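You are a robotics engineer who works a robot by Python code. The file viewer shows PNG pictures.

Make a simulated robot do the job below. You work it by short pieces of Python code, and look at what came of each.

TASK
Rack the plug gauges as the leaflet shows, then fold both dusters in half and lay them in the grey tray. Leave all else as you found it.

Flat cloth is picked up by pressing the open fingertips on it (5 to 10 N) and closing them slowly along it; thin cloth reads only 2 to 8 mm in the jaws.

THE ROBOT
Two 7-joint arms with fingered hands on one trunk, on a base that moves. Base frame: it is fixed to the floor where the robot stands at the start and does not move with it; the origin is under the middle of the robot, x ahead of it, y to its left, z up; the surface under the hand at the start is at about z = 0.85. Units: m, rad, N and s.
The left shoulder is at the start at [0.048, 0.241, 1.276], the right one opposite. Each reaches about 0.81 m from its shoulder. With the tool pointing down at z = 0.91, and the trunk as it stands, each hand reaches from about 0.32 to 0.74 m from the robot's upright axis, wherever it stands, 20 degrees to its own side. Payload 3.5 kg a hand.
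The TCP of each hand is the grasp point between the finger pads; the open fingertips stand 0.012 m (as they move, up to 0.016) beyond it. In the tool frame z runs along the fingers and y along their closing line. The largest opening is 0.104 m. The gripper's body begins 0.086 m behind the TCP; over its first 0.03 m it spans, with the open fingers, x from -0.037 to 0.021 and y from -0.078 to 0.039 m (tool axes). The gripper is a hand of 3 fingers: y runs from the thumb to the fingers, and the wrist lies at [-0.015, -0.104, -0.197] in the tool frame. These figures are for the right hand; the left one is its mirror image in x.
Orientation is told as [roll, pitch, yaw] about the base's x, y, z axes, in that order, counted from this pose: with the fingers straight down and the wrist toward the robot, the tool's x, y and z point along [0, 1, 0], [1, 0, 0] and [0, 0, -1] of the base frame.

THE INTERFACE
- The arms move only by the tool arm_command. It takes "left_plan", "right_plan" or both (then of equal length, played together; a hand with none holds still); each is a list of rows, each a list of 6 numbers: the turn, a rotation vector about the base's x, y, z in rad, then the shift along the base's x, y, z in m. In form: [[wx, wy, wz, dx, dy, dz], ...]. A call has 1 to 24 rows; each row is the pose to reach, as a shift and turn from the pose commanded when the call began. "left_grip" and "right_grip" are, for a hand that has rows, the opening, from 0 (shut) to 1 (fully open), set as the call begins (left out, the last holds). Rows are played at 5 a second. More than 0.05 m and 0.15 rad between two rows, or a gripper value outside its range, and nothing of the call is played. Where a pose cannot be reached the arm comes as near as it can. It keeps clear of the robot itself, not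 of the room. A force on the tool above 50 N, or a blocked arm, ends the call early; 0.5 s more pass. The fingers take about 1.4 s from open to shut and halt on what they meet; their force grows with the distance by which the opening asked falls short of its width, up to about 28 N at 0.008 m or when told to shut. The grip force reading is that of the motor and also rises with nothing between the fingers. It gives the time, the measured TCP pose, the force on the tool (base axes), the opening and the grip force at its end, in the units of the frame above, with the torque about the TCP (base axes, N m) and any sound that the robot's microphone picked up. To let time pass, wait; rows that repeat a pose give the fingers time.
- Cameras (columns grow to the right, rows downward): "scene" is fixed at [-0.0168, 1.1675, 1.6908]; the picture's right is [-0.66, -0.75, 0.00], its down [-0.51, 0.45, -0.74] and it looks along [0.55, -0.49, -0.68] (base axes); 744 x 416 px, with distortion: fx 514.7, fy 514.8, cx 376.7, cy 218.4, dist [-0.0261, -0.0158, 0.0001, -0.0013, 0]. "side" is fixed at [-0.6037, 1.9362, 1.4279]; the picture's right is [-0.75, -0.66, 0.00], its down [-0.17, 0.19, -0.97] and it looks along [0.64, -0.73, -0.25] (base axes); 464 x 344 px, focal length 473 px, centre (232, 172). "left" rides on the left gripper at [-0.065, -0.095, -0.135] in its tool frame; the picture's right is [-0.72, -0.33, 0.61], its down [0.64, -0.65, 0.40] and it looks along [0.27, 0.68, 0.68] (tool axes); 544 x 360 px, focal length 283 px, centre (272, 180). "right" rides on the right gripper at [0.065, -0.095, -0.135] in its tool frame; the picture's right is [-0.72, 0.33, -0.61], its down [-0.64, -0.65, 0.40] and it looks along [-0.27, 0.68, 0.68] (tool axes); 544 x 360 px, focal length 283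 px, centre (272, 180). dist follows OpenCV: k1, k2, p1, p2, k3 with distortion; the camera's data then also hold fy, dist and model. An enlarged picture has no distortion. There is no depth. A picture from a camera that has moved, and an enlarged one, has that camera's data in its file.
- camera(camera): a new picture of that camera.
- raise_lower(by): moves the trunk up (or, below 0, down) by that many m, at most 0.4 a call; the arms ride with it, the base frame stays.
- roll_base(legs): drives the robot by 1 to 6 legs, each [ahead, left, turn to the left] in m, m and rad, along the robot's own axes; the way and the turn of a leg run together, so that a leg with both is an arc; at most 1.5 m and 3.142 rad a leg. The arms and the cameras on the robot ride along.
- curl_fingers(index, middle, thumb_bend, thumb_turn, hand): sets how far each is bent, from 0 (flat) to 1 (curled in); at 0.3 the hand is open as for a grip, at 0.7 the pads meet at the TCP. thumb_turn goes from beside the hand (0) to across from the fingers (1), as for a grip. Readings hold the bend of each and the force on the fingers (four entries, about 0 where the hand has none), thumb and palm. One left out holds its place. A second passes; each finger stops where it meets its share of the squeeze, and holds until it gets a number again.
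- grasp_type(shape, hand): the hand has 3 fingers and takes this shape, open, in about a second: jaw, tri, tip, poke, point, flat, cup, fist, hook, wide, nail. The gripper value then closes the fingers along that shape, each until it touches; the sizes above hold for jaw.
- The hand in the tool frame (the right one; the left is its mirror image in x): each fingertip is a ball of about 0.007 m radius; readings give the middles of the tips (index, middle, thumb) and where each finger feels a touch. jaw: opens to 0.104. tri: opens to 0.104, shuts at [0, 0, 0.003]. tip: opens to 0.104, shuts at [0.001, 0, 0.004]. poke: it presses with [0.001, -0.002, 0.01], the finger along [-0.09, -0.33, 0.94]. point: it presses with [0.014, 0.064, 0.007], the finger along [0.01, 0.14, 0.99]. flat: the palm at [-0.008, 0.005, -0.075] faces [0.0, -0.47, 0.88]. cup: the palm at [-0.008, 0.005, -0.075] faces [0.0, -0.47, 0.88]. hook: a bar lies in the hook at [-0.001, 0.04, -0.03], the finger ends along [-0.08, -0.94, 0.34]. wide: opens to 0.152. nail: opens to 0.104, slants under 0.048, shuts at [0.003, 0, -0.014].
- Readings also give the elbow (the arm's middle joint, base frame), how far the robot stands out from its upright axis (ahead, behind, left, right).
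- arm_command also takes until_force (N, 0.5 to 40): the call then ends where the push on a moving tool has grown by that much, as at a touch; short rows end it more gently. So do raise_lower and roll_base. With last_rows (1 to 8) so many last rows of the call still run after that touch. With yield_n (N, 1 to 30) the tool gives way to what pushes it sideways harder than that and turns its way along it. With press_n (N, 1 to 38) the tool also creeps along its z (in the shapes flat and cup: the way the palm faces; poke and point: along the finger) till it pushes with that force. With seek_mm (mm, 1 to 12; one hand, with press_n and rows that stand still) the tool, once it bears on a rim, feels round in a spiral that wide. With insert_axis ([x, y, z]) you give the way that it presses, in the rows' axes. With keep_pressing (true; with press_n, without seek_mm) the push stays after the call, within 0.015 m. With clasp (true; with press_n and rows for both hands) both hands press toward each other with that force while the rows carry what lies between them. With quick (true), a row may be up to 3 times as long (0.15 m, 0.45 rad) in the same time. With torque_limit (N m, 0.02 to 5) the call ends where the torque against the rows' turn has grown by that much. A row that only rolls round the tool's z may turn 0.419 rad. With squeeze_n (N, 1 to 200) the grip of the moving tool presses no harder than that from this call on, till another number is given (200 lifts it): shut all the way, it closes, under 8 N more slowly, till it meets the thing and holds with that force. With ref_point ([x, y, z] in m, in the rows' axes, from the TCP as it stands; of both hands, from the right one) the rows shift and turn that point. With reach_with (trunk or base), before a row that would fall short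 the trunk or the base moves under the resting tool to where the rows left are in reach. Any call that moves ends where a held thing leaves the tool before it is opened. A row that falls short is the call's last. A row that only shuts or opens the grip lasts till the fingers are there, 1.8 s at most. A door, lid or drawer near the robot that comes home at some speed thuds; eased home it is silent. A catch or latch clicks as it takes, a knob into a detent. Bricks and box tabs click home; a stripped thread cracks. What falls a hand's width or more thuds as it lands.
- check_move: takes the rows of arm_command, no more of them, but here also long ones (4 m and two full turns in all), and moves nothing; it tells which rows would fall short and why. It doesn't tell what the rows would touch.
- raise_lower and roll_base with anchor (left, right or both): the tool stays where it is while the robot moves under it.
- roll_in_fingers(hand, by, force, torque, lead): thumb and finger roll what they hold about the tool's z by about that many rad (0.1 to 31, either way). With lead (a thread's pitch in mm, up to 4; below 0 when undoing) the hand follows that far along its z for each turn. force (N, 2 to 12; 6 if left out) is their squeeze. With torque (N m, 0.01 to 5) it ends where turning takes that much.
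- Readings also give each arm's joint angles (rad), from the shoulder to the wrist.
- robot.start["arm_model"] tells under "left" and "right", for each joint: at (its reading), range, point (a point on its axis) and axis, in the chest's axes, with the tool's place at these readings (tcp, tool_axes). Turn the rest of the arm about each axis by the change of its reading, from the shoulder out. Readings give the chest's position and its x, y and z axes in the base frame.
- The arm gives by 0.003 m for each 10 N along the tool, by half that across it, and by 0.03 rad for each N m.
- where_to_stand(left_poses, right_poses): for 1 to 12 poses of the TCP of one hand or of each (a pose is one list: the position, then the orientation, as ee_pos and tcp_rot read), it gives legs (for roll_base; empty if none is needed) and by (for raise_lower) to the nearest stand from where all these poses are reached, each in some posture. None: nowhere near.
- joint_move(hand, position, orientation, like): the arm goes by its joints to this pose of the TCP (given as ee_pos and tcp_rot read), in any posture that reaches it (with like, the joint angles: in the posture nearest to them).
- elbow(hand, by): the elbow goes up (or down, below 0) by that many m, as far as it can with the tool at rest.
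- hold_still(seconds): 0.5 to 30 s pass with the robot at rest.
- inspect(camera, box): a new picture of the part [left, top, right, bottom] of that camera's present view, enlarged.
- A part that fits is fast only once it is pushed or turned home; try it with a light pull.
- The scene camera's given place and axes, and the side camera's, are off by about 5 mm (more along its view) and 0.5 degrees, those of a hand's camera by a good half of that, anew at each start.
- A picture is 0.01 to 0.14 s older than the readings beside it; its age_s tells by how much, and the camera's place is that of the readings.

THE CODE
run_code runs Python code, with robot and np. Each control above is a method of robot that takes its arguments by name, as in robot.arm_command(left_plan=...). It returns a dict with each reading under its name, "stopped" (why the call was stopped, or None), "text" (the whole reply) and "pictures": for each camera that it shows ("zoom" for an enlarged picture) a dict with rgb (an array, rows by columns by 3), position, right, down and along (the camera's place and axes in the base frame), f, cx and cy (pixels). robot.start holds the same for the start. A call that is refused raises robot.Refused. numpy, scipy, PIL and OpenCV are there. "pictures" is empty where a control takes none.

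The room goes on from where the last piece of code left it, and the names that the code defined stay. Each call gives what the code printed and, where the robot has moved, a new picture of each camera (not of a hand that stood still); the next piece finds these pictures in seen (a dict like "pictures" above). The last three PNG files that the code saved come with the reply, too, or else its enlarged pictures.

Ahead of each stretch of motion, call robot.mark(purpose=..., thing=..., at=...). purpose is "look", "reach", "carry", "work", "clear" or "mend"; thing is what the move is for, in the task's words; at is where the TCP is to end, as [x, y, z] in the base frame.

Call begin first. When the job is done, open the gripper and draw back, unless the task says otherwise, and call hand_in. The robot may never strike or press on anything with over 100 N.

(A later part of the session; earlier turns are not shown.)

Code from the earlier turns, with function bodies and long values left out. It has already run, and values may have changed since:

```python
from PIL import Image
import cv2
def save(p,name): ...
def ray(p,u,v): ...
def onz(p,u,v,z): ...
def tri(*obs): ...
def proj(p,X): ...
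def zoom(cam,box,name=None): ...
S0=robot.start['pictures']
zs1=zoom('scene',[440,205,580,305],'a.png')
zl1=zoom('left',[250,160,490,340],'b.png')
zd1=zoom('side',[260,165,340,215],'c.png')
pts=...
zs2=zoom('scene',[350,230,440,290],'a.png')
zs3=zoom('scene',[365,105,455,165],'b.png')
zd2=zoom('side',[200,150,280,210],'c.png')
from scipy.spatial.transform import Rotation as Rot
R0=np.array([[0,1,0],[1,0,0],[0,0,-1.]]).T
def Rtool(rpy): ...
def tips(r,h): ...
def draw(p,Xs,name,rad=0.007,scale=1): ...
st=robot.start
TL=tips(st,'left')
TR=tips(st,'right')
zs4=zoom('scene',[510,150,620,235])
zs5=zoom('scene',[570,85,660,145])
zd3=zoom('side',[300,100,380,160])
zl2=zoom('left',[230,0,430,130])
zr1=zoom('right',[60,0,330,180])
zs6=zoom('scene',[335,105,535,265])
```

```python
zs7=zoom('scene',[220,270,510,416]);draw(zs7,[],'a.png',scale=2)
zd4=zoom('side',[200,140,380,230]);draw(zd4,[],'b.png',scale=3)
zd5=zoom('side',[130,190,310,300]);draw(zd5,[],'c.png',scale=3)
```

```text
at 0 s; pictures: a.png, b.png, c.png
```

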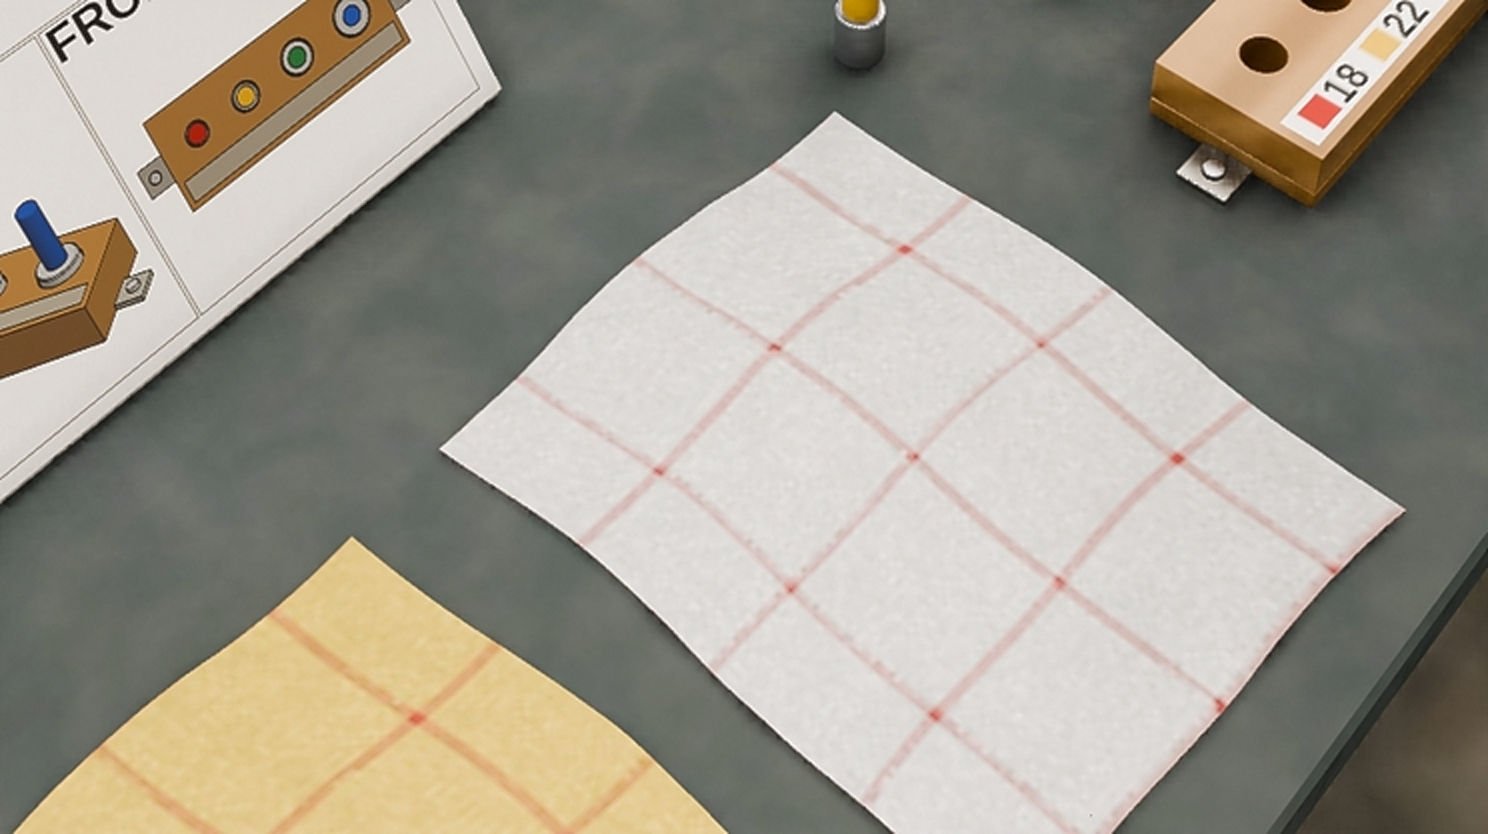

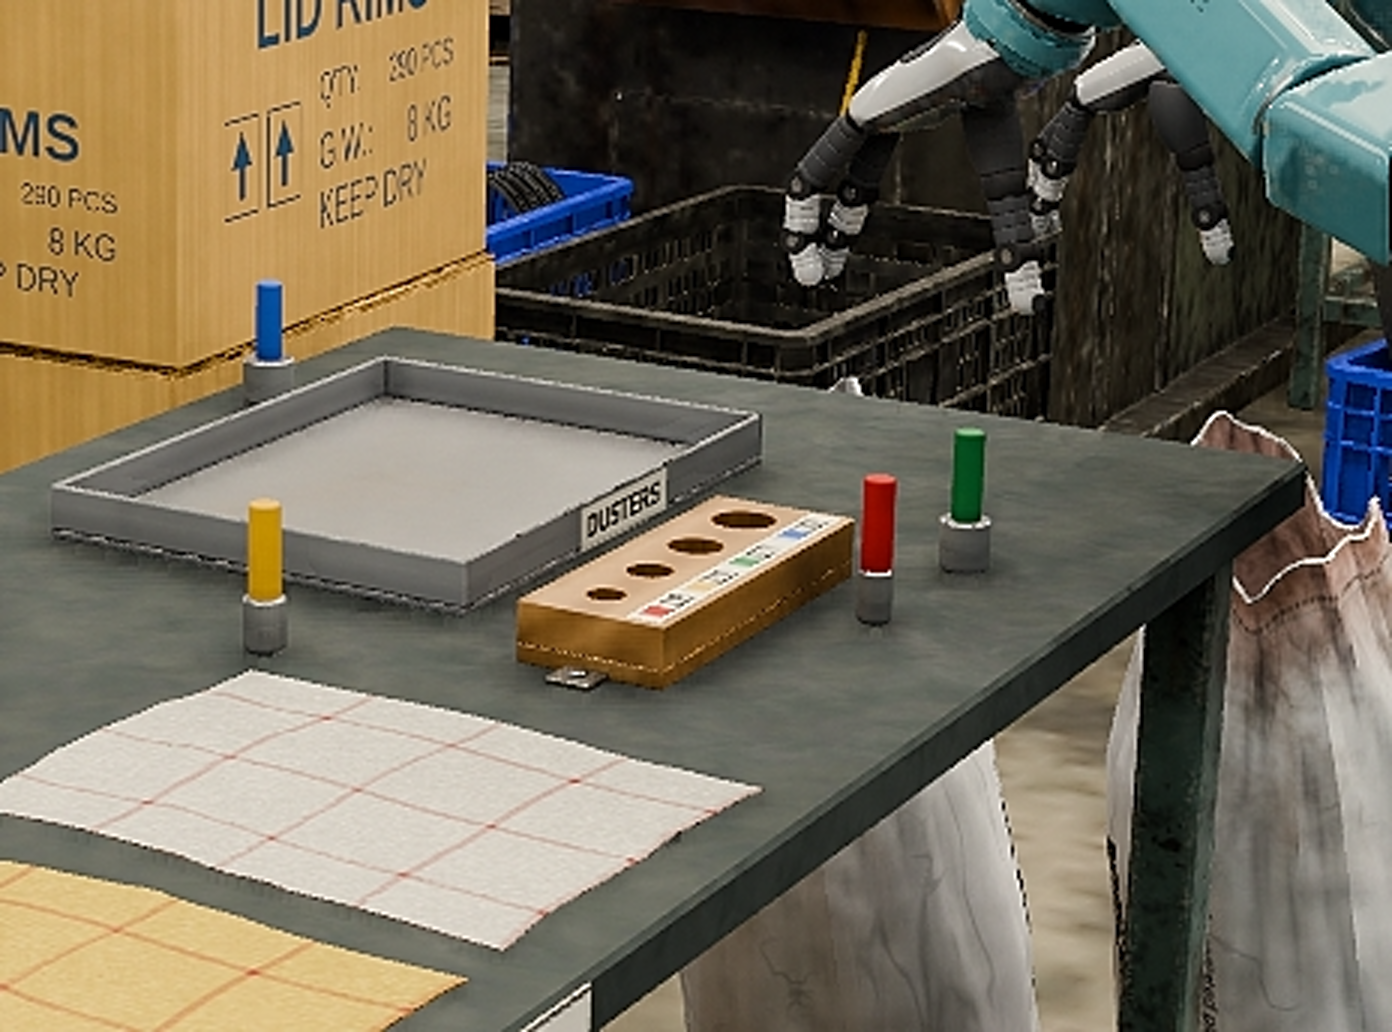

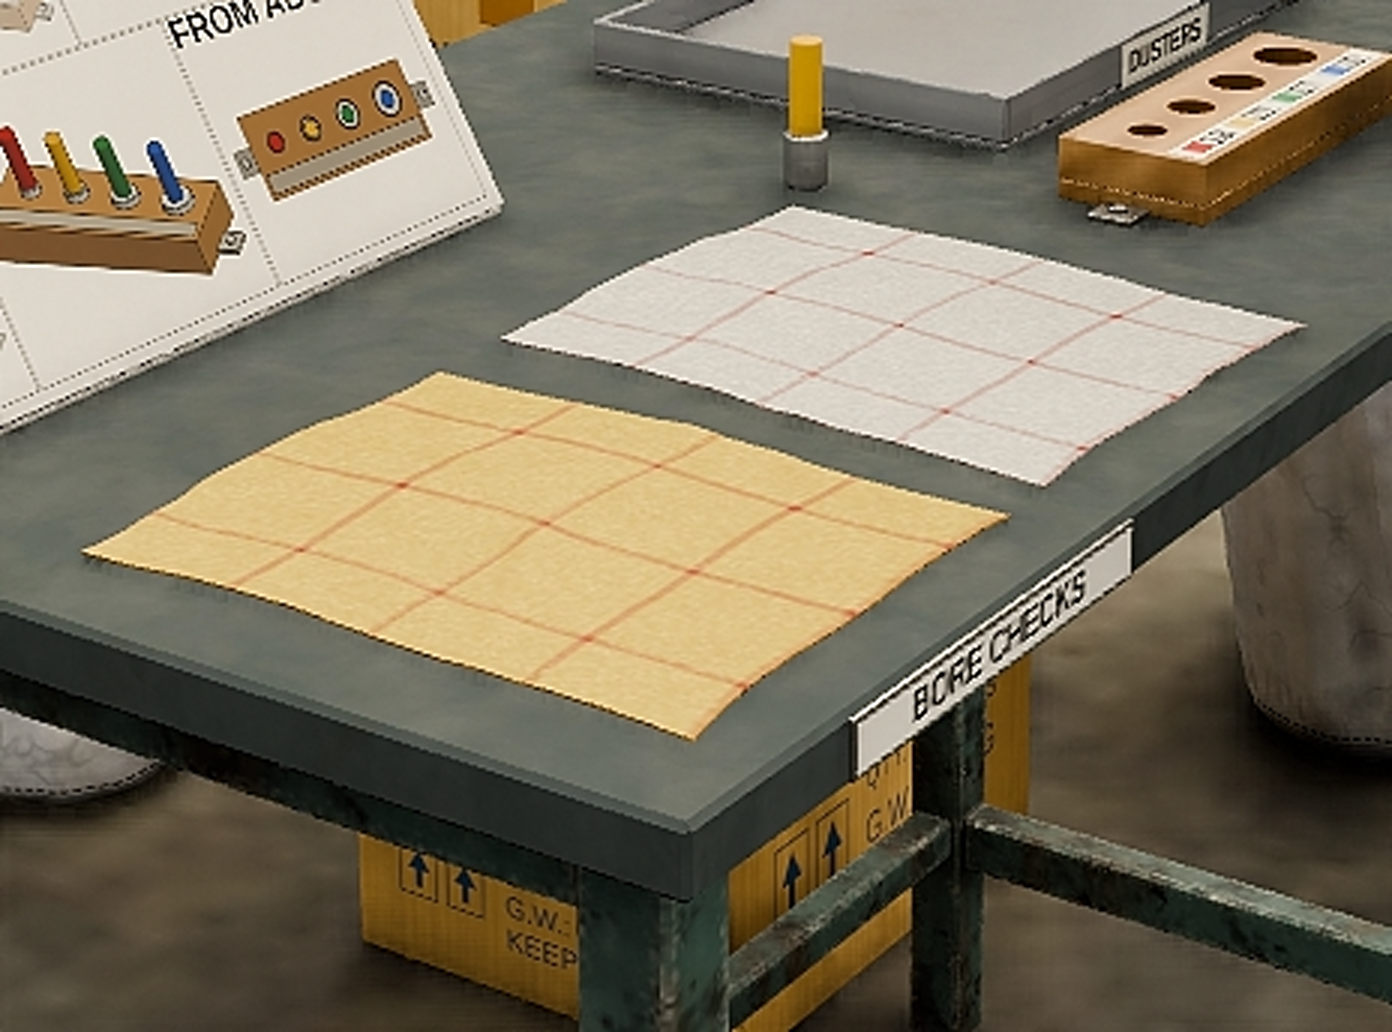

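```python
from scipy.optimize import least_squares
CAL={c:np.zeros(6) for c in ('scene','side','left','right')}
def camof(p):
    if 'cam' in p: return p['cam']
    if np.allclose(p['position'],S0['scene']['position']): return 'scene'
    if np.allclose(p['position'],S0['side']['position']): return 'side'
    raise Exception('cam?')
for z in (zl1,zl2,S0['left']): z['cam']='left'
for z in (zr1,S0['right']): z['cam']='right'
def zoom(cam,box,name=None):
    p=robot.inspect(camera=cam,box=box)['pictures']['zoom']; p['cam']=cam
    if name: save(p,name)
    return p
def cor(p,cal=None):
    c=(cal or CAL)[camof(p)]
    R=np.array([p['right'],p['down'],p['along']]).T
    U,_,V=np.linalg.svd(R);R=U@V
    R2=R@Rot.from_rotvec(c[:3]).as_matrix()
    q=dict(p);q['position']=np.array(p['position'])+R@c[3:6];q['right'],q['down'],q['along']=R2.T;q['cam']=camof(p)
    return q
def o(p,u,v,s=1,sig=1.0): return (p,u/s,v/s,sig)
OBS={k:[o(*x) for x in v] for k,v in pts.items()}
OBS['c near']=[o(zs1,452,126),o(zd1,293,145)]
OBS['blue top']=[o(zs3,357,127,1,2),o(zl2,148,78,2,2),o(zd2,202,28.5)]
OBS['yellow top']=[o(zs2,326,126,1,2),o(zd2,199,191)]
OBS['tray FR']=[o(zs6,727,184,2),o(zl2,362,122,2),o(zd4,386,357,3)]
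OBS['tray NR']=[o(zs6,1151,371,2),o(zl2,909,290,2,2),o(zd4,760,413,3),o(zr1,194,178,2,2)]
OBS['tray NRb']=[o(zs6,1146,412,2,2),o(zl2,944,366,2,1.5),o(zd4,760,463,3),o(zr1,183,261,2,1.5)]
OBS['tray FL']=[o(zs6,297,499,2),o(zd4,52,485,3)]
OBS['tray NL']=[o(zs6,751,753,2),o(zd4,467,563,3)]
OBS['tray NLb']=[o(zs6,741,799,2),o(zd4,466,613,3)]
OBS['tab FR']=[o(zs6,764,37,2),o(zd4,397,326,3),o(zr1,922,176,2)]
OBS['w FR']=[o(zs7,835,112,2),o(zd5,792,206,3)]
OBS['w FL']=[o(zs7,440,450,2),o(zd5,501,338,3)]
OBS['w NR']=[o(zs7,1405,510,2),o(zd5,1306,325,3)]
OBS['y FR']=[o(zs7,352,537,2),o(zd5,440,372,3)]
OBS['w11']=[o(zs7,905,249,2),o(zd5,867,253,3)]
OBS['w22']=[o(zs7,913,457,2),o(zd5,899,325,3)]
OBS['w33']=[o(zs7,935,715,2),o(zd5,946,411,3)]
OBS['w13']=[o(zs7,1177,459,2),o(zd5,1116,316,3)]
OBS['w31']=[o(zs7,659,471,2),o(zd5,693,339,3)]
OBS['y11']=[o(zs7,416,718,2),o(zd5,518,432,3)]
OBS['leaf R']=[o(zs7,501,90,2),o(zd5,503,211,3)]
KNOWN=[(TL[2],o(zs4,453,347,1,3)),(TL[1],o(zs4,189,217,1,3)),(TL[0],o(zs4,216,199,1,4)),(TR[0],o(zs5,160,326,1,3)),(TR[1],o(zs5,183,310,1,5)),
 (TL[2],o(zd3,378,655,2,2)),(TL[1],o(zd3,56,612,2,2)),(TL[0],o(zd3,88,604,2,2)),(TR[2],o(zd3,664,581,2,2))]
ZG={'table':['c4b','tray NRb','tray NLb','tab FR'],'racktop':['h32','h27','h22','h18','c far','c near','c3','c4'],'top':['red top','green top','blue top','yellow top'],'traytop':['tray FR','tray NR','tray FL','tray NL']}
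ZP={}
def BA(verbose=True):
    global CAL,P
    names=list(OBS);cams=list(CAL)
    X0=[tri(*[(cor(p),u,v) for p,u,v,s in OBS[n]])[0] for n in names]
    x0=np.concatenate([CAL[c] for c in cams]+X0)
    def res(x):
        cal={c:x[6*i:6*i+6] for i,c in enumerate(cams)};X=x[24:].reshape(-1,3);r=[];cache={}
        def cc(p):
            if id(p) not in cache: cache[id(p)]=cor(p,cal)
            return cache[id(p)]
        for c in cams:
            k=1 if c in('scene','side') else 0.55
            r+=list(cal[c]/(k*np.array([.0087]*3+[.005,.005,.009])))
        for n,Xi in zip(names,X):
            for p,u,v,s in OBS[n]: r+=list((proj(cc(p),Xi)-[u,v])/s)
        for Xk,(p,u,v,s) in KNOWN: r+=list((proj(cc(p),Xk)-[u,v])/s)
        for g,l in ZG.items():
            zz=np.array([X[names.index(n),2] for n in l]); r+=list((zz-zz.mean())/0.001)
            if g in ZP: r.append((zz.mean()-ZP[g][0])/ZP[g][1])
        return np.array(r)
    s=least_squares(res,x0,loss='soft_l1',f_scale=2,x_scale=0.01)
    CAL={c:s.x[6*i:6*i+6] for i,c in enumerate(cams)};P=dict(zip(names,s.x[24:].reshape(-1,3)))
    cov=np.linalg.inv(s.jac.T@s.jac);sd=np.sqrt(np.diag(cov))[24:].reshape(-1,3)
    print('cost',s.cost,len(s.fun),len(s.x));print(CAL)
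    if verbose:
        for n,d in zip(names,sd): print(n,P[n],(d*1000).round(1),[float(np.linalg.norm(proj(cor(p),P[n])-[u,v]).round(1)) for p,u,v,s in OBS[n]])
        print([ (proj(cor(p),Xk)-[u,v]).round(1) for Xk,(p,u,v,s) in KNOWN])
BA()
```

```text
cost 15.161444819272782 214 120
{'scene': array([ 0.0021,  0.0092,  0.0003, -0.0013, -0.0086,  0.0037]), 'side': array([-0.0048, -0.0028, -0.0016, -0.0028, -0.0001, -0.0017]), 'left': array([ 0.0018, -0.0009,  0.0012, -0.0028, -0.0016,  0.0095]), 'right': array([ 0.0033,  0.0037,  0.    ,  0.0017, -0.0001, -0.0015])}
red top [0.3284 0.4012 0.9266] [1.  1.6 1.2] [0.2, 0.3, 0.3]
green top [0.3411 0.2926 0.9264] [1.  1.6 1.2] [0.1, 0.2, 0.5]
h32 [0.4204 0.3841 0.8831] [1.1 1.6 1.3] [0.4, 0.1, 0.6]
h27 [0.4122 0.4396 0.8832] [1.2 1.6 1.3] [0.1, 0.1, 0.2]
h22 [0.4049 0.4904 0.8832] [1.3 1.8 1.4] [0.0, 0.1]
h18 [0.3981 0.5371 0.8834] [1.4 1.8 1.4] [0.1, 0.2]
c far [0.4561 0.3556 0.8834] [1.2 1.6 1.3] [0.6, 0.4, 0.5]
c near [0.3774 0.3444 0.8834] [1.2 1.9 1.4] [0.2, 0.3]
bolt [0.3838 0.5797 0.8579] [1.5 2.  1.6] [0.3, 0.4]
c3 [0.4249 0.5727 0.8832] [1.5 1.9 1.4] [0.0, 0.1]
c4 [0.3463 0.562  0.8833] [1.3 1.8 1.4] [0.2, 0.3]
c4b [0.3464 0.5614 0.8523] [1.3 1.9 1.5] [0.3, 0.4]
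blue top [0.8492 0.272  0.9266] [2.8 2.5 1.5] [0.4, 1.2, 0.1]
yellow top [0.5295 0.6418 0.9271] [1.9 2.1 1.4] [0.3, 0.4]
tray FR [0.7916 0.2294 0.8817] [2.8 2.3 1.6] [0.4, 0.3, 0.8]
tray NR [0.537  0.1918 0.8819] [1.6 2.  1.5] [0.2, 0.9, 0.8, 0.6]
tray NRb [0.5391 0.19   0.8528] [1.7 2.  1.6] [3.3, 0.7, 0.8, 0.5]
tray FL [0.7429 0.5729 0.8816] [3.  2.6 1.8] [0.2, 0.3]
tray NL [0.4874 0.5342 0.8814] [1.9 2.2 1.8] [0.2, 0.6]
tray NLb [0.4887 0.535  0.8528] [1.9 2.2 1.8] [0.6, 1.2]
tab FR [0.9154 0.0639 0.8522] [3.4 3.1 1.7] [0.3, 0.1, 0.4]
w FR [0.5114 0.6722 0.8528] [2.5 2.6 2.7] [0.2, 0.3]
w FL [0.4876 0.8922 0.8533] [2.5 2.6 2.6] [0.2, 0.4]
w NR [0.2334 0.6436 0.8529] [1.6 2.3 2.3] [0.0, 0.1]
y FR [0.4793 0.9372 0.8528] [2.5 2.7 2.6] [0.1, 0.1]
w11 [0.4407 0.6989 0.8524] [2.2 2.5 2.6] [0.2, 0.4]
w22 [0.3691 0.7625 0.8525] [2.  2.4 2.4] [0.0, 0.0]
w33 [0.29   0.8272 0.8524] [1.8 2.4 2.3] [0.1, 0.1]
w13 [0.3033 0.6899 0.8527] [1.8 2.4 2.4] [0.0, 0.1]
w31 [0.4266 0.8366 0.8527] [2.2 2.5 2.5] [0.5, 0.9]
y11 [0.4075 0.9606 0.8519] [2.3 2.6 2.5] [0.2, 0.4]
leaf R [0.6141 0.7687 0.8518] [3.  2.7 2.8] [0.1, 0.1]
[array([-0.4, -4.3]), array([-1.4,  0.1]), array([-3. ,  0.9]), array([2.4, 0.7]), array([1.7, 0.1]), array([-0.1, -1.8]), array([-0. ,  0.7]), array([-1.8, -0.4]), array([0.6, 1.7])]
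at 0 s; pictures: none, as the robot has not moved
```

```python
c=cor(zd5)
for n,u,v in [('w NL',1046,486),('y NR',1009,516),('y NL',694,740),('y FL',81,551),('tab NL',692,826)]:
    P[n]=onz(c,u/3,v/3,0.8525);print(n,P[n])
print('tab NR',onz(cor(zd4),1300/3,460/3,0.852))
sd=cor(S0['side']);sc=cor(S0['scene'])
print('tab FL',onz(sd,59,233,0.852),onz(sc,69,366,0.852))
print('leaf topR',tri((sc,252,153),(sd,163,132)),'topL',tri((sc,35,277),(sd,71,152)),'botL',onz(sd,110,242,0.852))
print('box',tri((cor(zs6),497/2,147/2),(cor(zd4),180/3,370/3)))
print('box top',tri((sc,299,10),(sd,168,106)),tri((sc,391,40),(sd,220,111)))
def topview(p,z,x0,x1,y0,y1,res=0.001):
    p=cor(p);xs=np.arange(x1,x0,-res);ys=np.arange(y1,y0,-res)
    X,Y=np.meshgrid(xs,ys,indexing='ij');D=np.stack([X,Y,np.full_like(X,z)],-1)-p['position']
    w=D@p['along'];x=D@p['right']/w;y=D@p['down']/w
    if 'dist' in p:
        k1,k2,p1,p2,k3=p['dist'];r2=x*x+y*y;k=1+k1*r2+k2*r2*r2
        x,y=x*k+2*p1*x*y+p2*(r2+2*x*x),y*k+p1*(r2+2*y*y)+2*p2*x*y
    u=p['cx']+p['f']*x-.5;v=p['cy']+p.get('fy',p['f'])*y-.5;u[w<0.01]=-10
    return cv2.remap(np.ascontiguousarray(p['rgb']).astype(np.uint8),u.astype(np.float32),v.astype(np.float32),cv2.INTER_CUBIC)
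def grid(im,x0,x1,y0,y1,res=0.001,step=0.1):
    im=im.copy()
    for x in np.arange(np.ceil(x0/step)*step,x1,step):
        r=int(round((x1-x)/res));cv2.line(im,(0,r),(im.shape[1],r),(0,255,255),1);cv2.putText(im,'%.2f'%x,(2,r-2),0,0.4,(255,255,0))
    for y in np.arange(np.ceil(y0/step)*step,y1,step):
        r=int(round((y1-y)/res));cv2.line(im,(r,0),(r,im.shape[0]),(0,255,255),1);cv2.putText(im,'%.2f'%y,(r+2,12),0,0.4,(255,255,0))
    return im
B=(0.05,1.0,-0.1,1.35)
Image.fromarray(grid(topview(S0['scene'],0.852,*B),*B)).save('a.png')
Image.fromarray(grid(topview(S0['side'],0.852,*B),*B)).save('b.png')
zz=zoom('side',[200,170,464,344]);draw(zz,[],'c.png',scale=2)
```

```text
w NL [0.2105 0.8622 0.8525]
y NR [0.2034 0.895  0.8525]
y NL [0.1677 1.1134 0.8525]
y FL [0.447  1.1544 0.8525]
tab NL [0.1276 1.1577 0.8525]
tab NR [ 0.3035 -0.0263  0.852 ]
tab FL [0.7452 1.2466 0.852 ] [0.75   1.2435 0.852 ]
leaf topR (array([0.7541, 0.7947, 1.1189]), [0.0016546228393449713, 0.0016546228393454192]) topL (array([0.6995, 1.2061, 1.1172]), [0.00020903195185270978, 0.00020903195185275348]) botL [0.562  1.1807 0.852 ]
box (array([0.9233, 0.2755, 0.8602]), [0.0016525402839002261, 0.001652540283900244])
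box top (array([1.2745, 0.3141, 1.1308]), [0.001013660401348237, 0.0010136604013480017]) (array([0.9602, 0.2466, 1.1242]), [0.005678576756813198, 0.005678576756813234])
at 0 s; pictures: a.png, b.png, c.png
```

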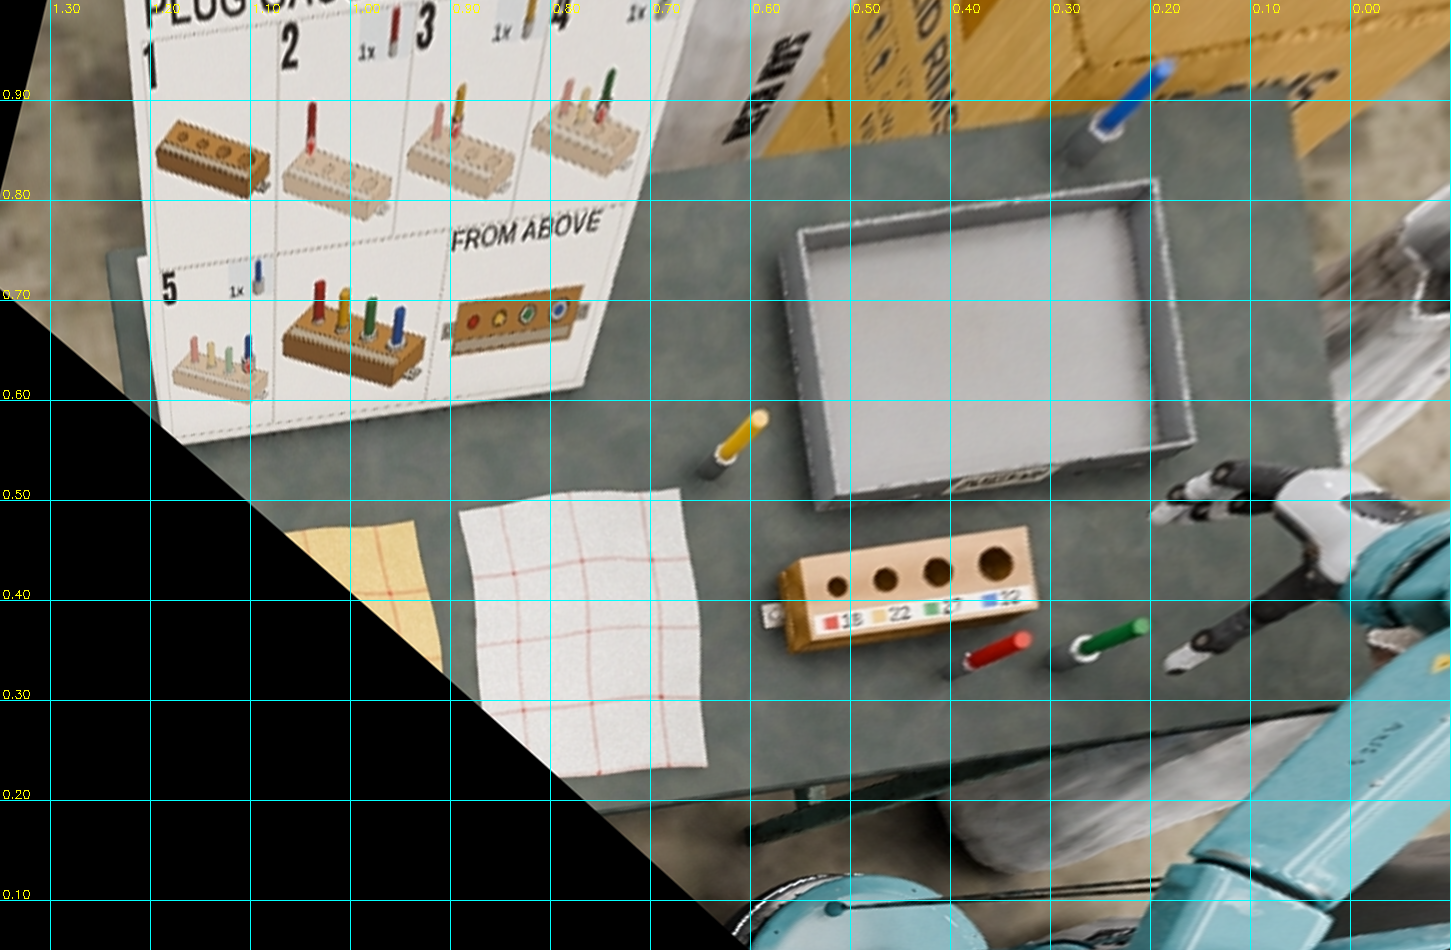

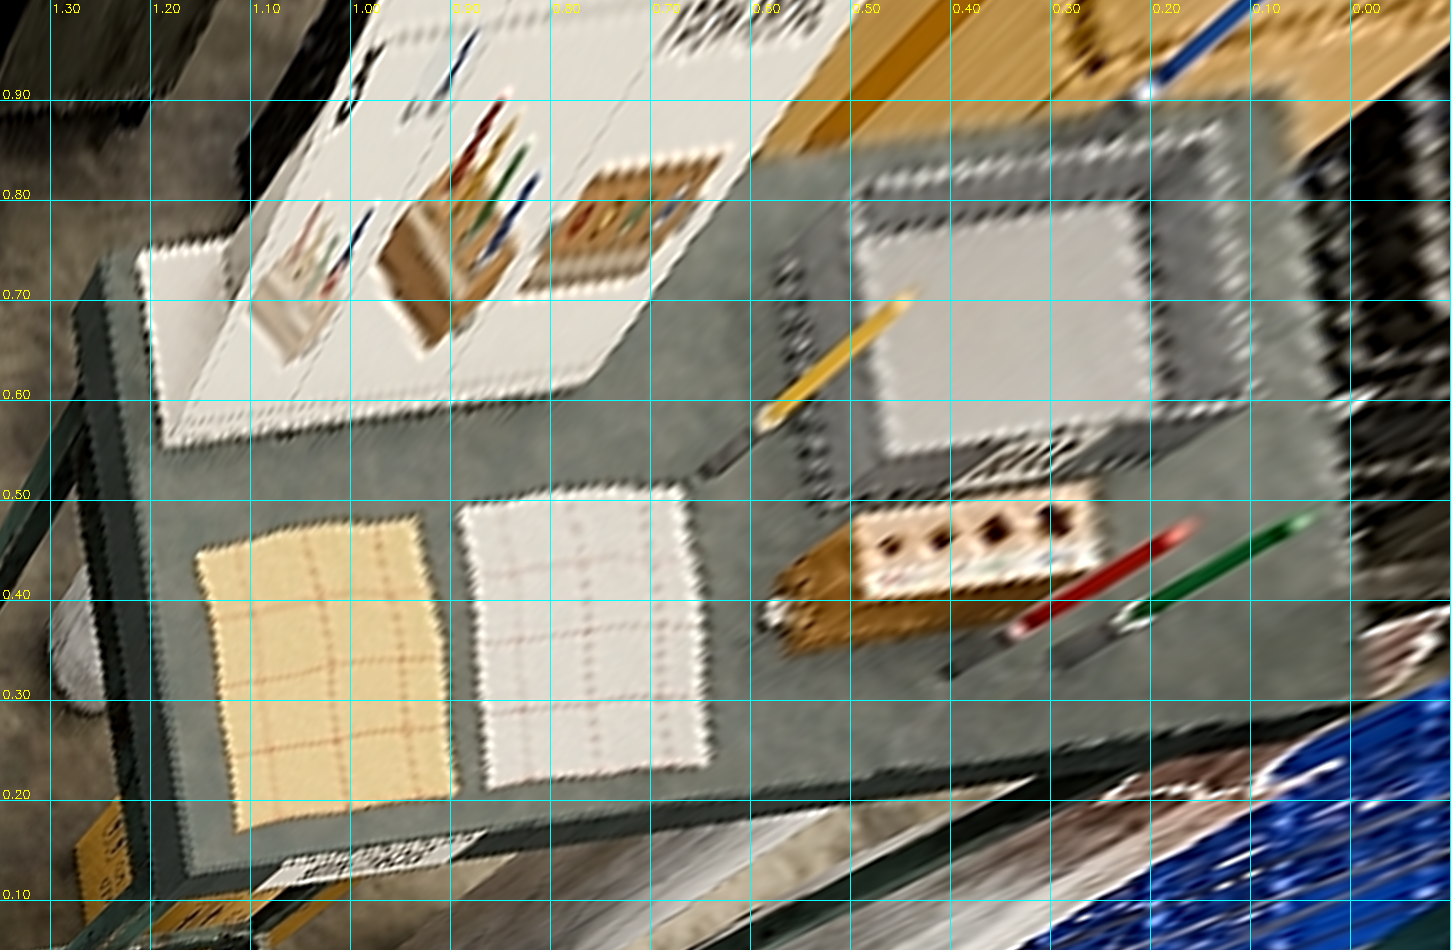

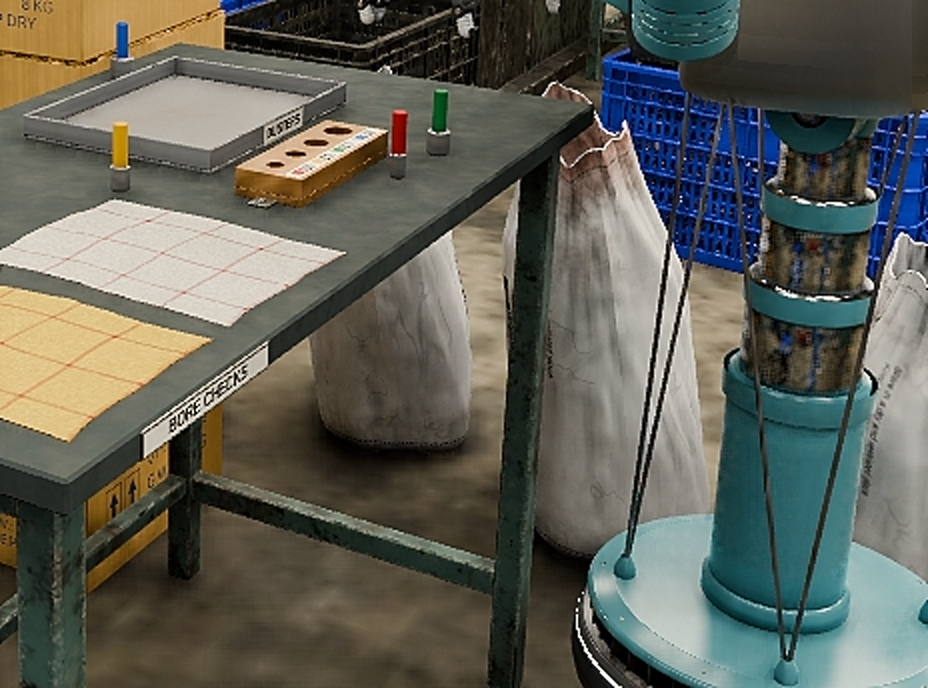

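```python
TH=0.147
U=np.array([np.cos(TH),np.sin(TH),0]);V=np.array([-np.sin(TH),np.cos(TH),0]);Z=np.array([0,0,1.])
def uv(X): return np.array([X@U,X@V,X[2]])
def W(u,v,z): return u*U+v*V+z*Z
last=dict(robot.start)
def upd(r):
    global last
    last=dict(last);last.update({k:v for k,v in r.items() if k!='pictures'});
    for c,p in r.get('pictures',{}).items(): p['cam']=c
    return r
def pose(h): return np.array(last[h+'_ee_pos'],float),Rot.from_euler('xyz',last[h+'_tcp_rot'])
def rot(y=0,p=0,r=0): return Rot.from_euler('xyz',[r,p,y])
def row(h,X,R,base=None):
    X0,Q0=base or pose(h); return list(map(float,np.r_[(R*Q0.inv()).as_rotvec(),np.array(X)-X0]))
def chk(h,wps):
    r=robot.check_move(**{h+'_plan':[row(h,X,R) for X,R in wps]}); return r['text']
for k in ['red top','yellow top','green top','blue top','h18','h22','h27','h32','tray FR','tray NR','tray FL','tray NL','w FR','w FL','w NR','w NL','y FR','y FL','y NR','y NL']: print(k,uv(P[k]))
def size(p,X,px): c=cor(p);return px*((X-c['position'])@c['along'])/p['f']
print('handle',size(zs2,P['yellow top'],53),'head',size(zs2,P['yellow top']-[0,0,.05],69),'holes',[size(zd1,P[k],w) for k,w in (('h18',31),('h22',36),('h27',43),('h32',49))])
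def at(k,z): X=P[k].copy();X[2]=z;return X
for y in (0.15,0.4,0.65):
    print(y,chk('left',[(at('red top',.908),rot(y)),(at('red top',.96),rot(y)),(at('h18',.96),rot(y)),(at('h18',.914),rot(y)),(at('h18',.96),rot(y)),(at('yellow top',.96),rot(y)),(at('yellow top',.908),rot(y)),(at('h22',.96),rot(y)),(at('green top',.96),rot(y)),(at('green top',.908),rot(y))]))
for h in ('left','right'):
  for y in (-0.3,0.15,0.6):
    r=robot.where_to_stand(**{h+'_poses':[list(at('blue top',.908))+[0,0,y],list(at('blue top',.96))+[0,0,y],list(at('h32',.96))+[0,0,y],list(at('h32',.914))+[0,0,y]]});print(h,y,r['text'])
```

```text
red top [0.3837 0.3487 0.9266]
yellow top [0.6178 0.5573 0.9271]
green top [0.3803 0.2395 0.9264]
blue top [0.8799 0.1447 0.9266]
h18 [0.4725 0.473  0.8834]
h22 [0.4724 0.4258 0.8832]
h27 [0.4722 0.3745 0.8832]
h32 [0.4721 0.3184 0.8831]
tray FR [0.8167 0.111  0.8817]
tray NR [0.5593 0.1111 0.8819]
tray FL [0.8188 0.4579 0.8816]
tray NL [0.5604 0.457  0.8814]
w FR [0.6043 0.59   0.8528]
w FL [0.613  0.8112 0.8533]
w NR [0.3251 0.6025 0.8529]
w NL [0.3345 0.822  0.8525]
y FR [0.6114 0.8569 0.8528]
y FL [0.6113 1.0765 0.8525]
y NR [0.3323 0.8556 0.8525]
y NL [0.329  1.0768 0.8525]
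handle 0.015891995290835122 head 0.021340948639170746 holes [np.float64(0.020314667133782095), np.float64(0.02409284635611443), np.float64(0.02942923001921612), np.float64(0.03434865766836899)]
0.15 left hand would fall short: row 9 (row 9: joint 4 at its end (1 is at the shoulder); short by 0.011 m and 0.0 rad; another posture of the arm reaches the last pose; with reach_with the robot looks for a place from which the rows are in reach)
left fingertips at the last pose, as now bent (base frame): [[0.399, 0.295, 0.904], [0.398, 0.312, 0.903], [0.283, 0.284, 0.905]]
0.4 left hand would fall short: row 9 (row 9: joint 4 at its end (1 is at the shoulder); short by 0.02 m and 0.0 rad; another posture of the arm reaches the last pose; with reach_with the robot looks for a place from which the rows are in reach)
left fingertips at the last pose, as now bent (base frame): [[0.397, 0.309, 0.904], [0.391, 0.326, 0.903], [0.287, 0.269, 0.905]]
0.65 every row is in reach
left fingertips at the last pose, as now bent (base frame): [[0.391, 0.323, 0.904], [0.381, 0.337, 0.903], [0.294, 0.257, 0.905]]
left -0.3 legs: [[0.075, 0.15, 0.0], [0.0, 0.0, -1.047]]
by: 0.0
left 0.15 legs: [[0.075, -0.075, 0.0], [0.0, 0.0, -0.524]]
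by: -0.2
left 0.6 legs: [[0.075, -0.075, 0.0], [0.0, 0.0, -0.524]]
by: -0.2
right -0.3 legs: [[0.075, 0.15, 0.0], [0.0, 0.0, 1.047]]
by: -0.1
right 0.15 legs: [[0.075, 0.15, 0.0], [0.0, 0.0, 1.047]]
by: -0.1
right 0.6 legs: [[0.075, 0.15, 0.0], [0.0, 0.0, 1.047]]
by: 0.0
at 0 s; pictures: scene, side
```

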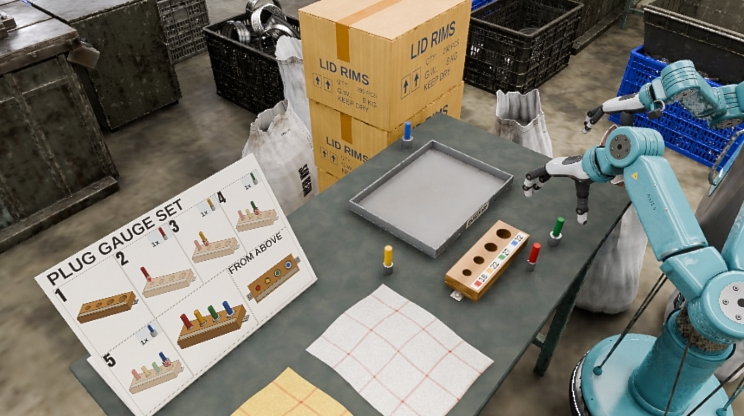

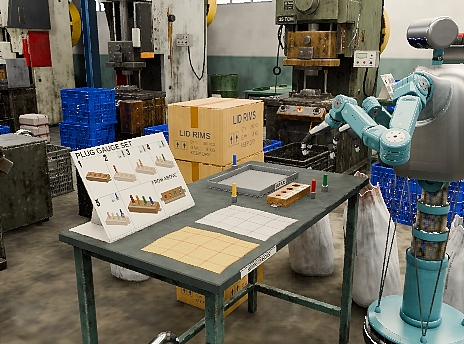

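```python
from scipy.spatial.transform import Slerp
from scipy.ndimage import gaussian_filter1d
def dense(start,wps,blend=0.02,k=0.3):
    # polyline through poses, corners rounded; k: metres counted per rad
    Xs=[np.array(start[0],float)]+[np.array(w[0],float) for w in wps];Rs=[start[1]]+[w[1] for w in wps]
    Vs=[np.r_[X,(R*start[1].inv()).as_rotvec()*k] for X,R in zip(Xs,Rs)]
    pts_=[Vs[0]]
    for i in range(1,len(Vs)-1):
        a,b,c=Vs[i-1],Vs[i],Vs[i+1];la=np.linalg.norm(b-a);lc=np.linalg.norm(c-b)
        bl=wps[i-1][2] if len(wps[i-1])>2 else blend
        p0=b+(a-b)/max(la,1e-9)*min(bl,la*.5);p1=b+(c-b)/max(lc,1e-9)*min(bl,lc*.5)
        for t in np.linspace(0,1,12): pts_.append((1-t)**2*p0+2*t*(1-t)*b+t*t*p1)
    pts_.append(Vs[-1]);pts_=np.array(pts_)
    dl=np.maximum(np.linalg.norm(np.diff(pts_[:,:3],axis=0),axis=1),np.linalg.norm(np.diff(pts_[:,3:],axis=0),axis=1))
    return pts_,np.r_[0,np.cumsum(dl)]
def profile(n,ramp=2.5):
    i=np.arange(n)+.5;w=np.minimum(1,np.minimum(i+.3,n-i+.1)/ramp);return np.cumsum(w)/w.sum()
def plan(start,wps,step=0.036,blend=0.02,n=None,k=0.3):
    p,s=dense(start,wps,blend,k);L=s[-1]
    if n is None:
        n=1
        while np.diff(np.r_[0,profile(n)]).max()*L>step: n+=1
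    q=np.array([[np.interp(t*L,s,p[:,j]) for j in range(6)] for t in profile(n)])
    return [list(map(float,np.r_[a[3:]/k,a[:3]-start[0]])) for a in q]
def show(r,h):
    print(h,'t',r['t'],'stopped',r['stopped'],'pos',r[h+'_ee_pos'],'rot',r[h+'_tcp_rot'],'F',r[h+'_wrist_force'],'T',r[h+'_wrist_torque'],'w',r[h+'_grip_width'],'gf',r[h+'_gripper_force'],'ff',r[h+'_finger forces'])
    ex=[l for l in r['text'].split('\n') if not any(l.startswith(x) for x in('left_','right_','t:','trunk','robot x','stands','chest'))]
    if ex: print('   ',' | '.join(ex))
def go(h,wps,grip=None,step=0.036,blend=0.02,n=None,**kw):
    rows=plan(pose(h),wps,step,blend,n)
    a={h+'_plan':rows};
    if grip is not None: a[h+'_grip']=grip
    r=upd(robot.arm_command(**a,**kw));show(r,h);return r
def grip(h,g,**kw):
    r=upd(robot.arm_command(**{h+'_plan':[[0]*6],h+'_grip':g},**kw));show(r,h);return r
OFF={'left':np.array([0.0025,0.001,0]),'right':np.array([-0.0025,0.001,0])}
def tcp_for(h,X,R,off=None): return np.array(X)-R.apply(R0@(OFF[h] if off is None else off))
Rg=rot(0.25);G=tcp_for('left',at('red top',0.908),Rg)
robot.mark(purpose='reach',thing='red plug gauge',at=list(map(float,G)))
r=go('left',[(G+[0,0,0.06],Rg),(G,Rg)],grip=0.48,step=0.022,blend=0.03)
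print(r['left_fingertips'])
za=zoom('left',[190,130,400,290]);draw(cor(za),tips(r,'left'),'a.png',scale=2)
zb=zoom('scene',[480,205,590,285]);draw(cor(zb),tips(r,'left'),'b.png')
zc=zoom('side',[275,155,355,215]);draw(cor(zc),tips(r,'left'),'c.png',scale=2)
```

```text
left t 2.1 stopped None pos [0.3275, 0.3982, 0.9061] rot [0.0, 0.0, 0.25] F [0.8, 0.4, -0.4] T [0.05, 0.0, -0.01] w 0.049 gf 0.1 ff [0.0, 0.1, 0.0, 0.1, 0.1, 0.0]
    left joints allow a turn about the tool's z of: [4.014, -1.571]
[[-0.006, 0.0324, 0.004], [0.01, 0.0327, 0.0043], [-0.0001, -0.0334, 0.0031]]
at 2 s; pictures: scene, left, side, a.png, b.png, c.png
```

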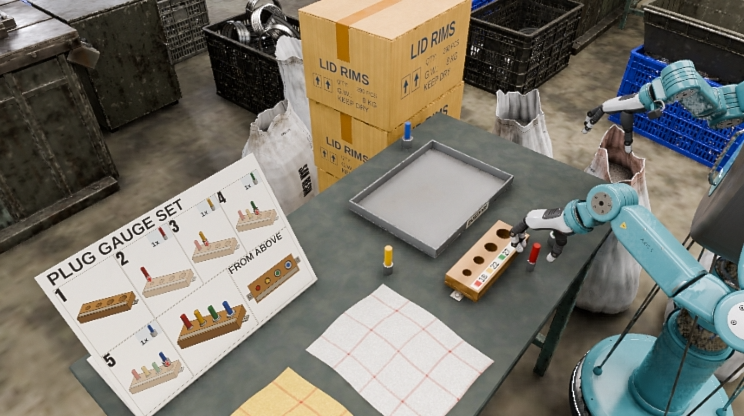

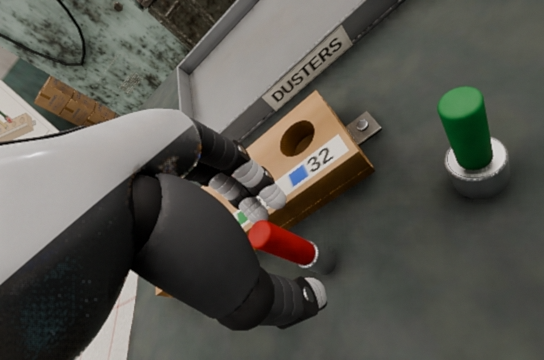

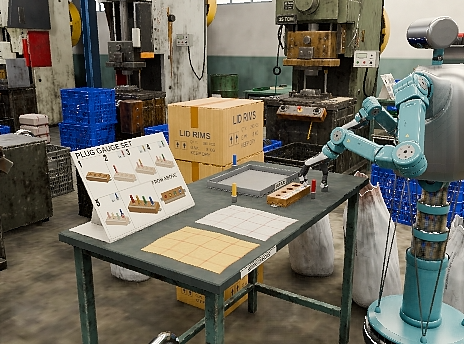

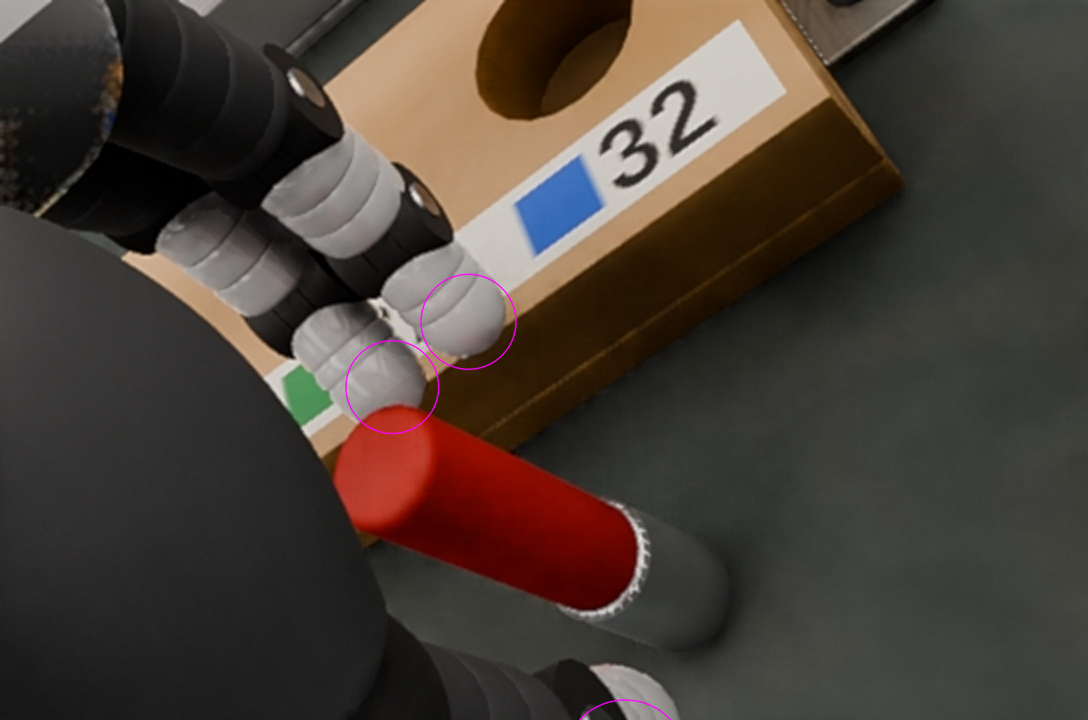

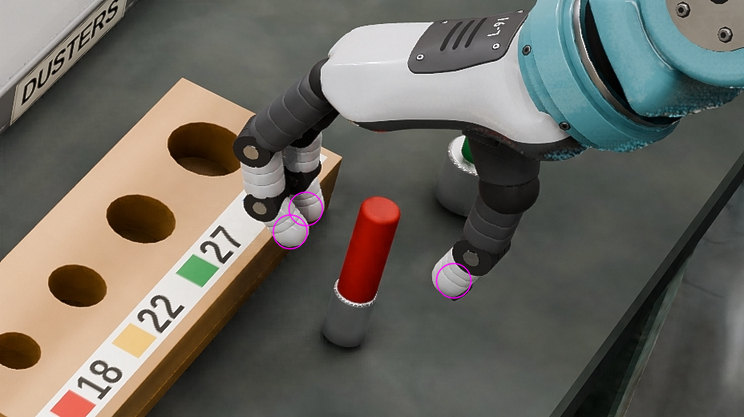

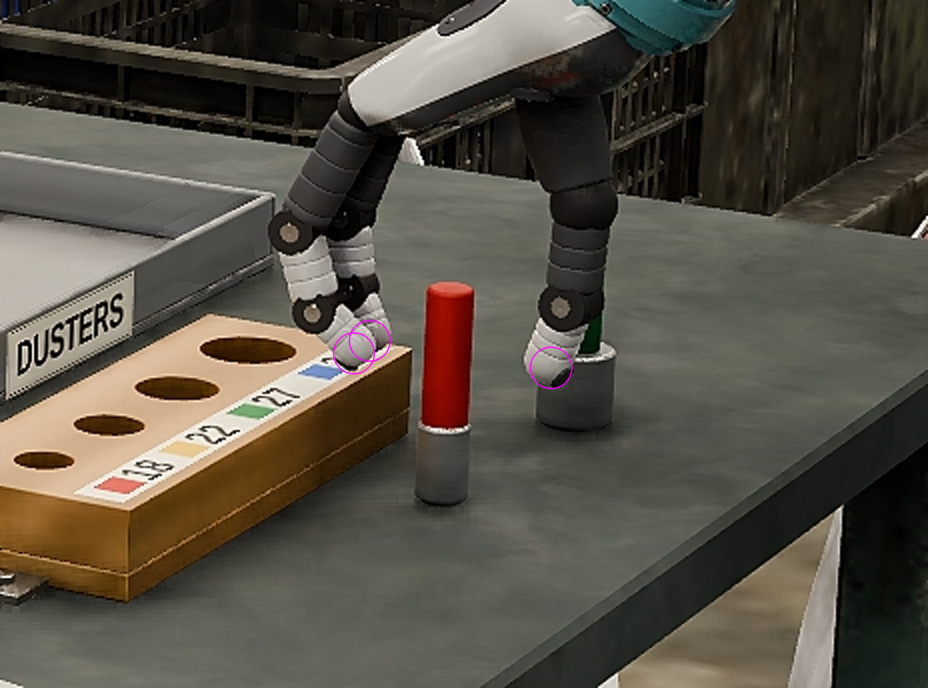

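```python
zl3=zoom('left',[240,70,530,270]);draw(cor(zl3),[P[k] for k in ('red top','green top','h32','c far','c near')],'a.png',rad=0.001,scale=2)
T1=tips(last,'left');print(last['chest position'],last['chest axes'],last['right_ee_pos'])
```

```text
[0.0281, -0.0005, 1.2792] [[0.997, 0.0, -0.0771], [0.0, 1.0, 0.0], [0.0771, 0.0, 0.997]] [0.4088, 0.0032, 0.9767]
at 2 s; pictures: a.png
```

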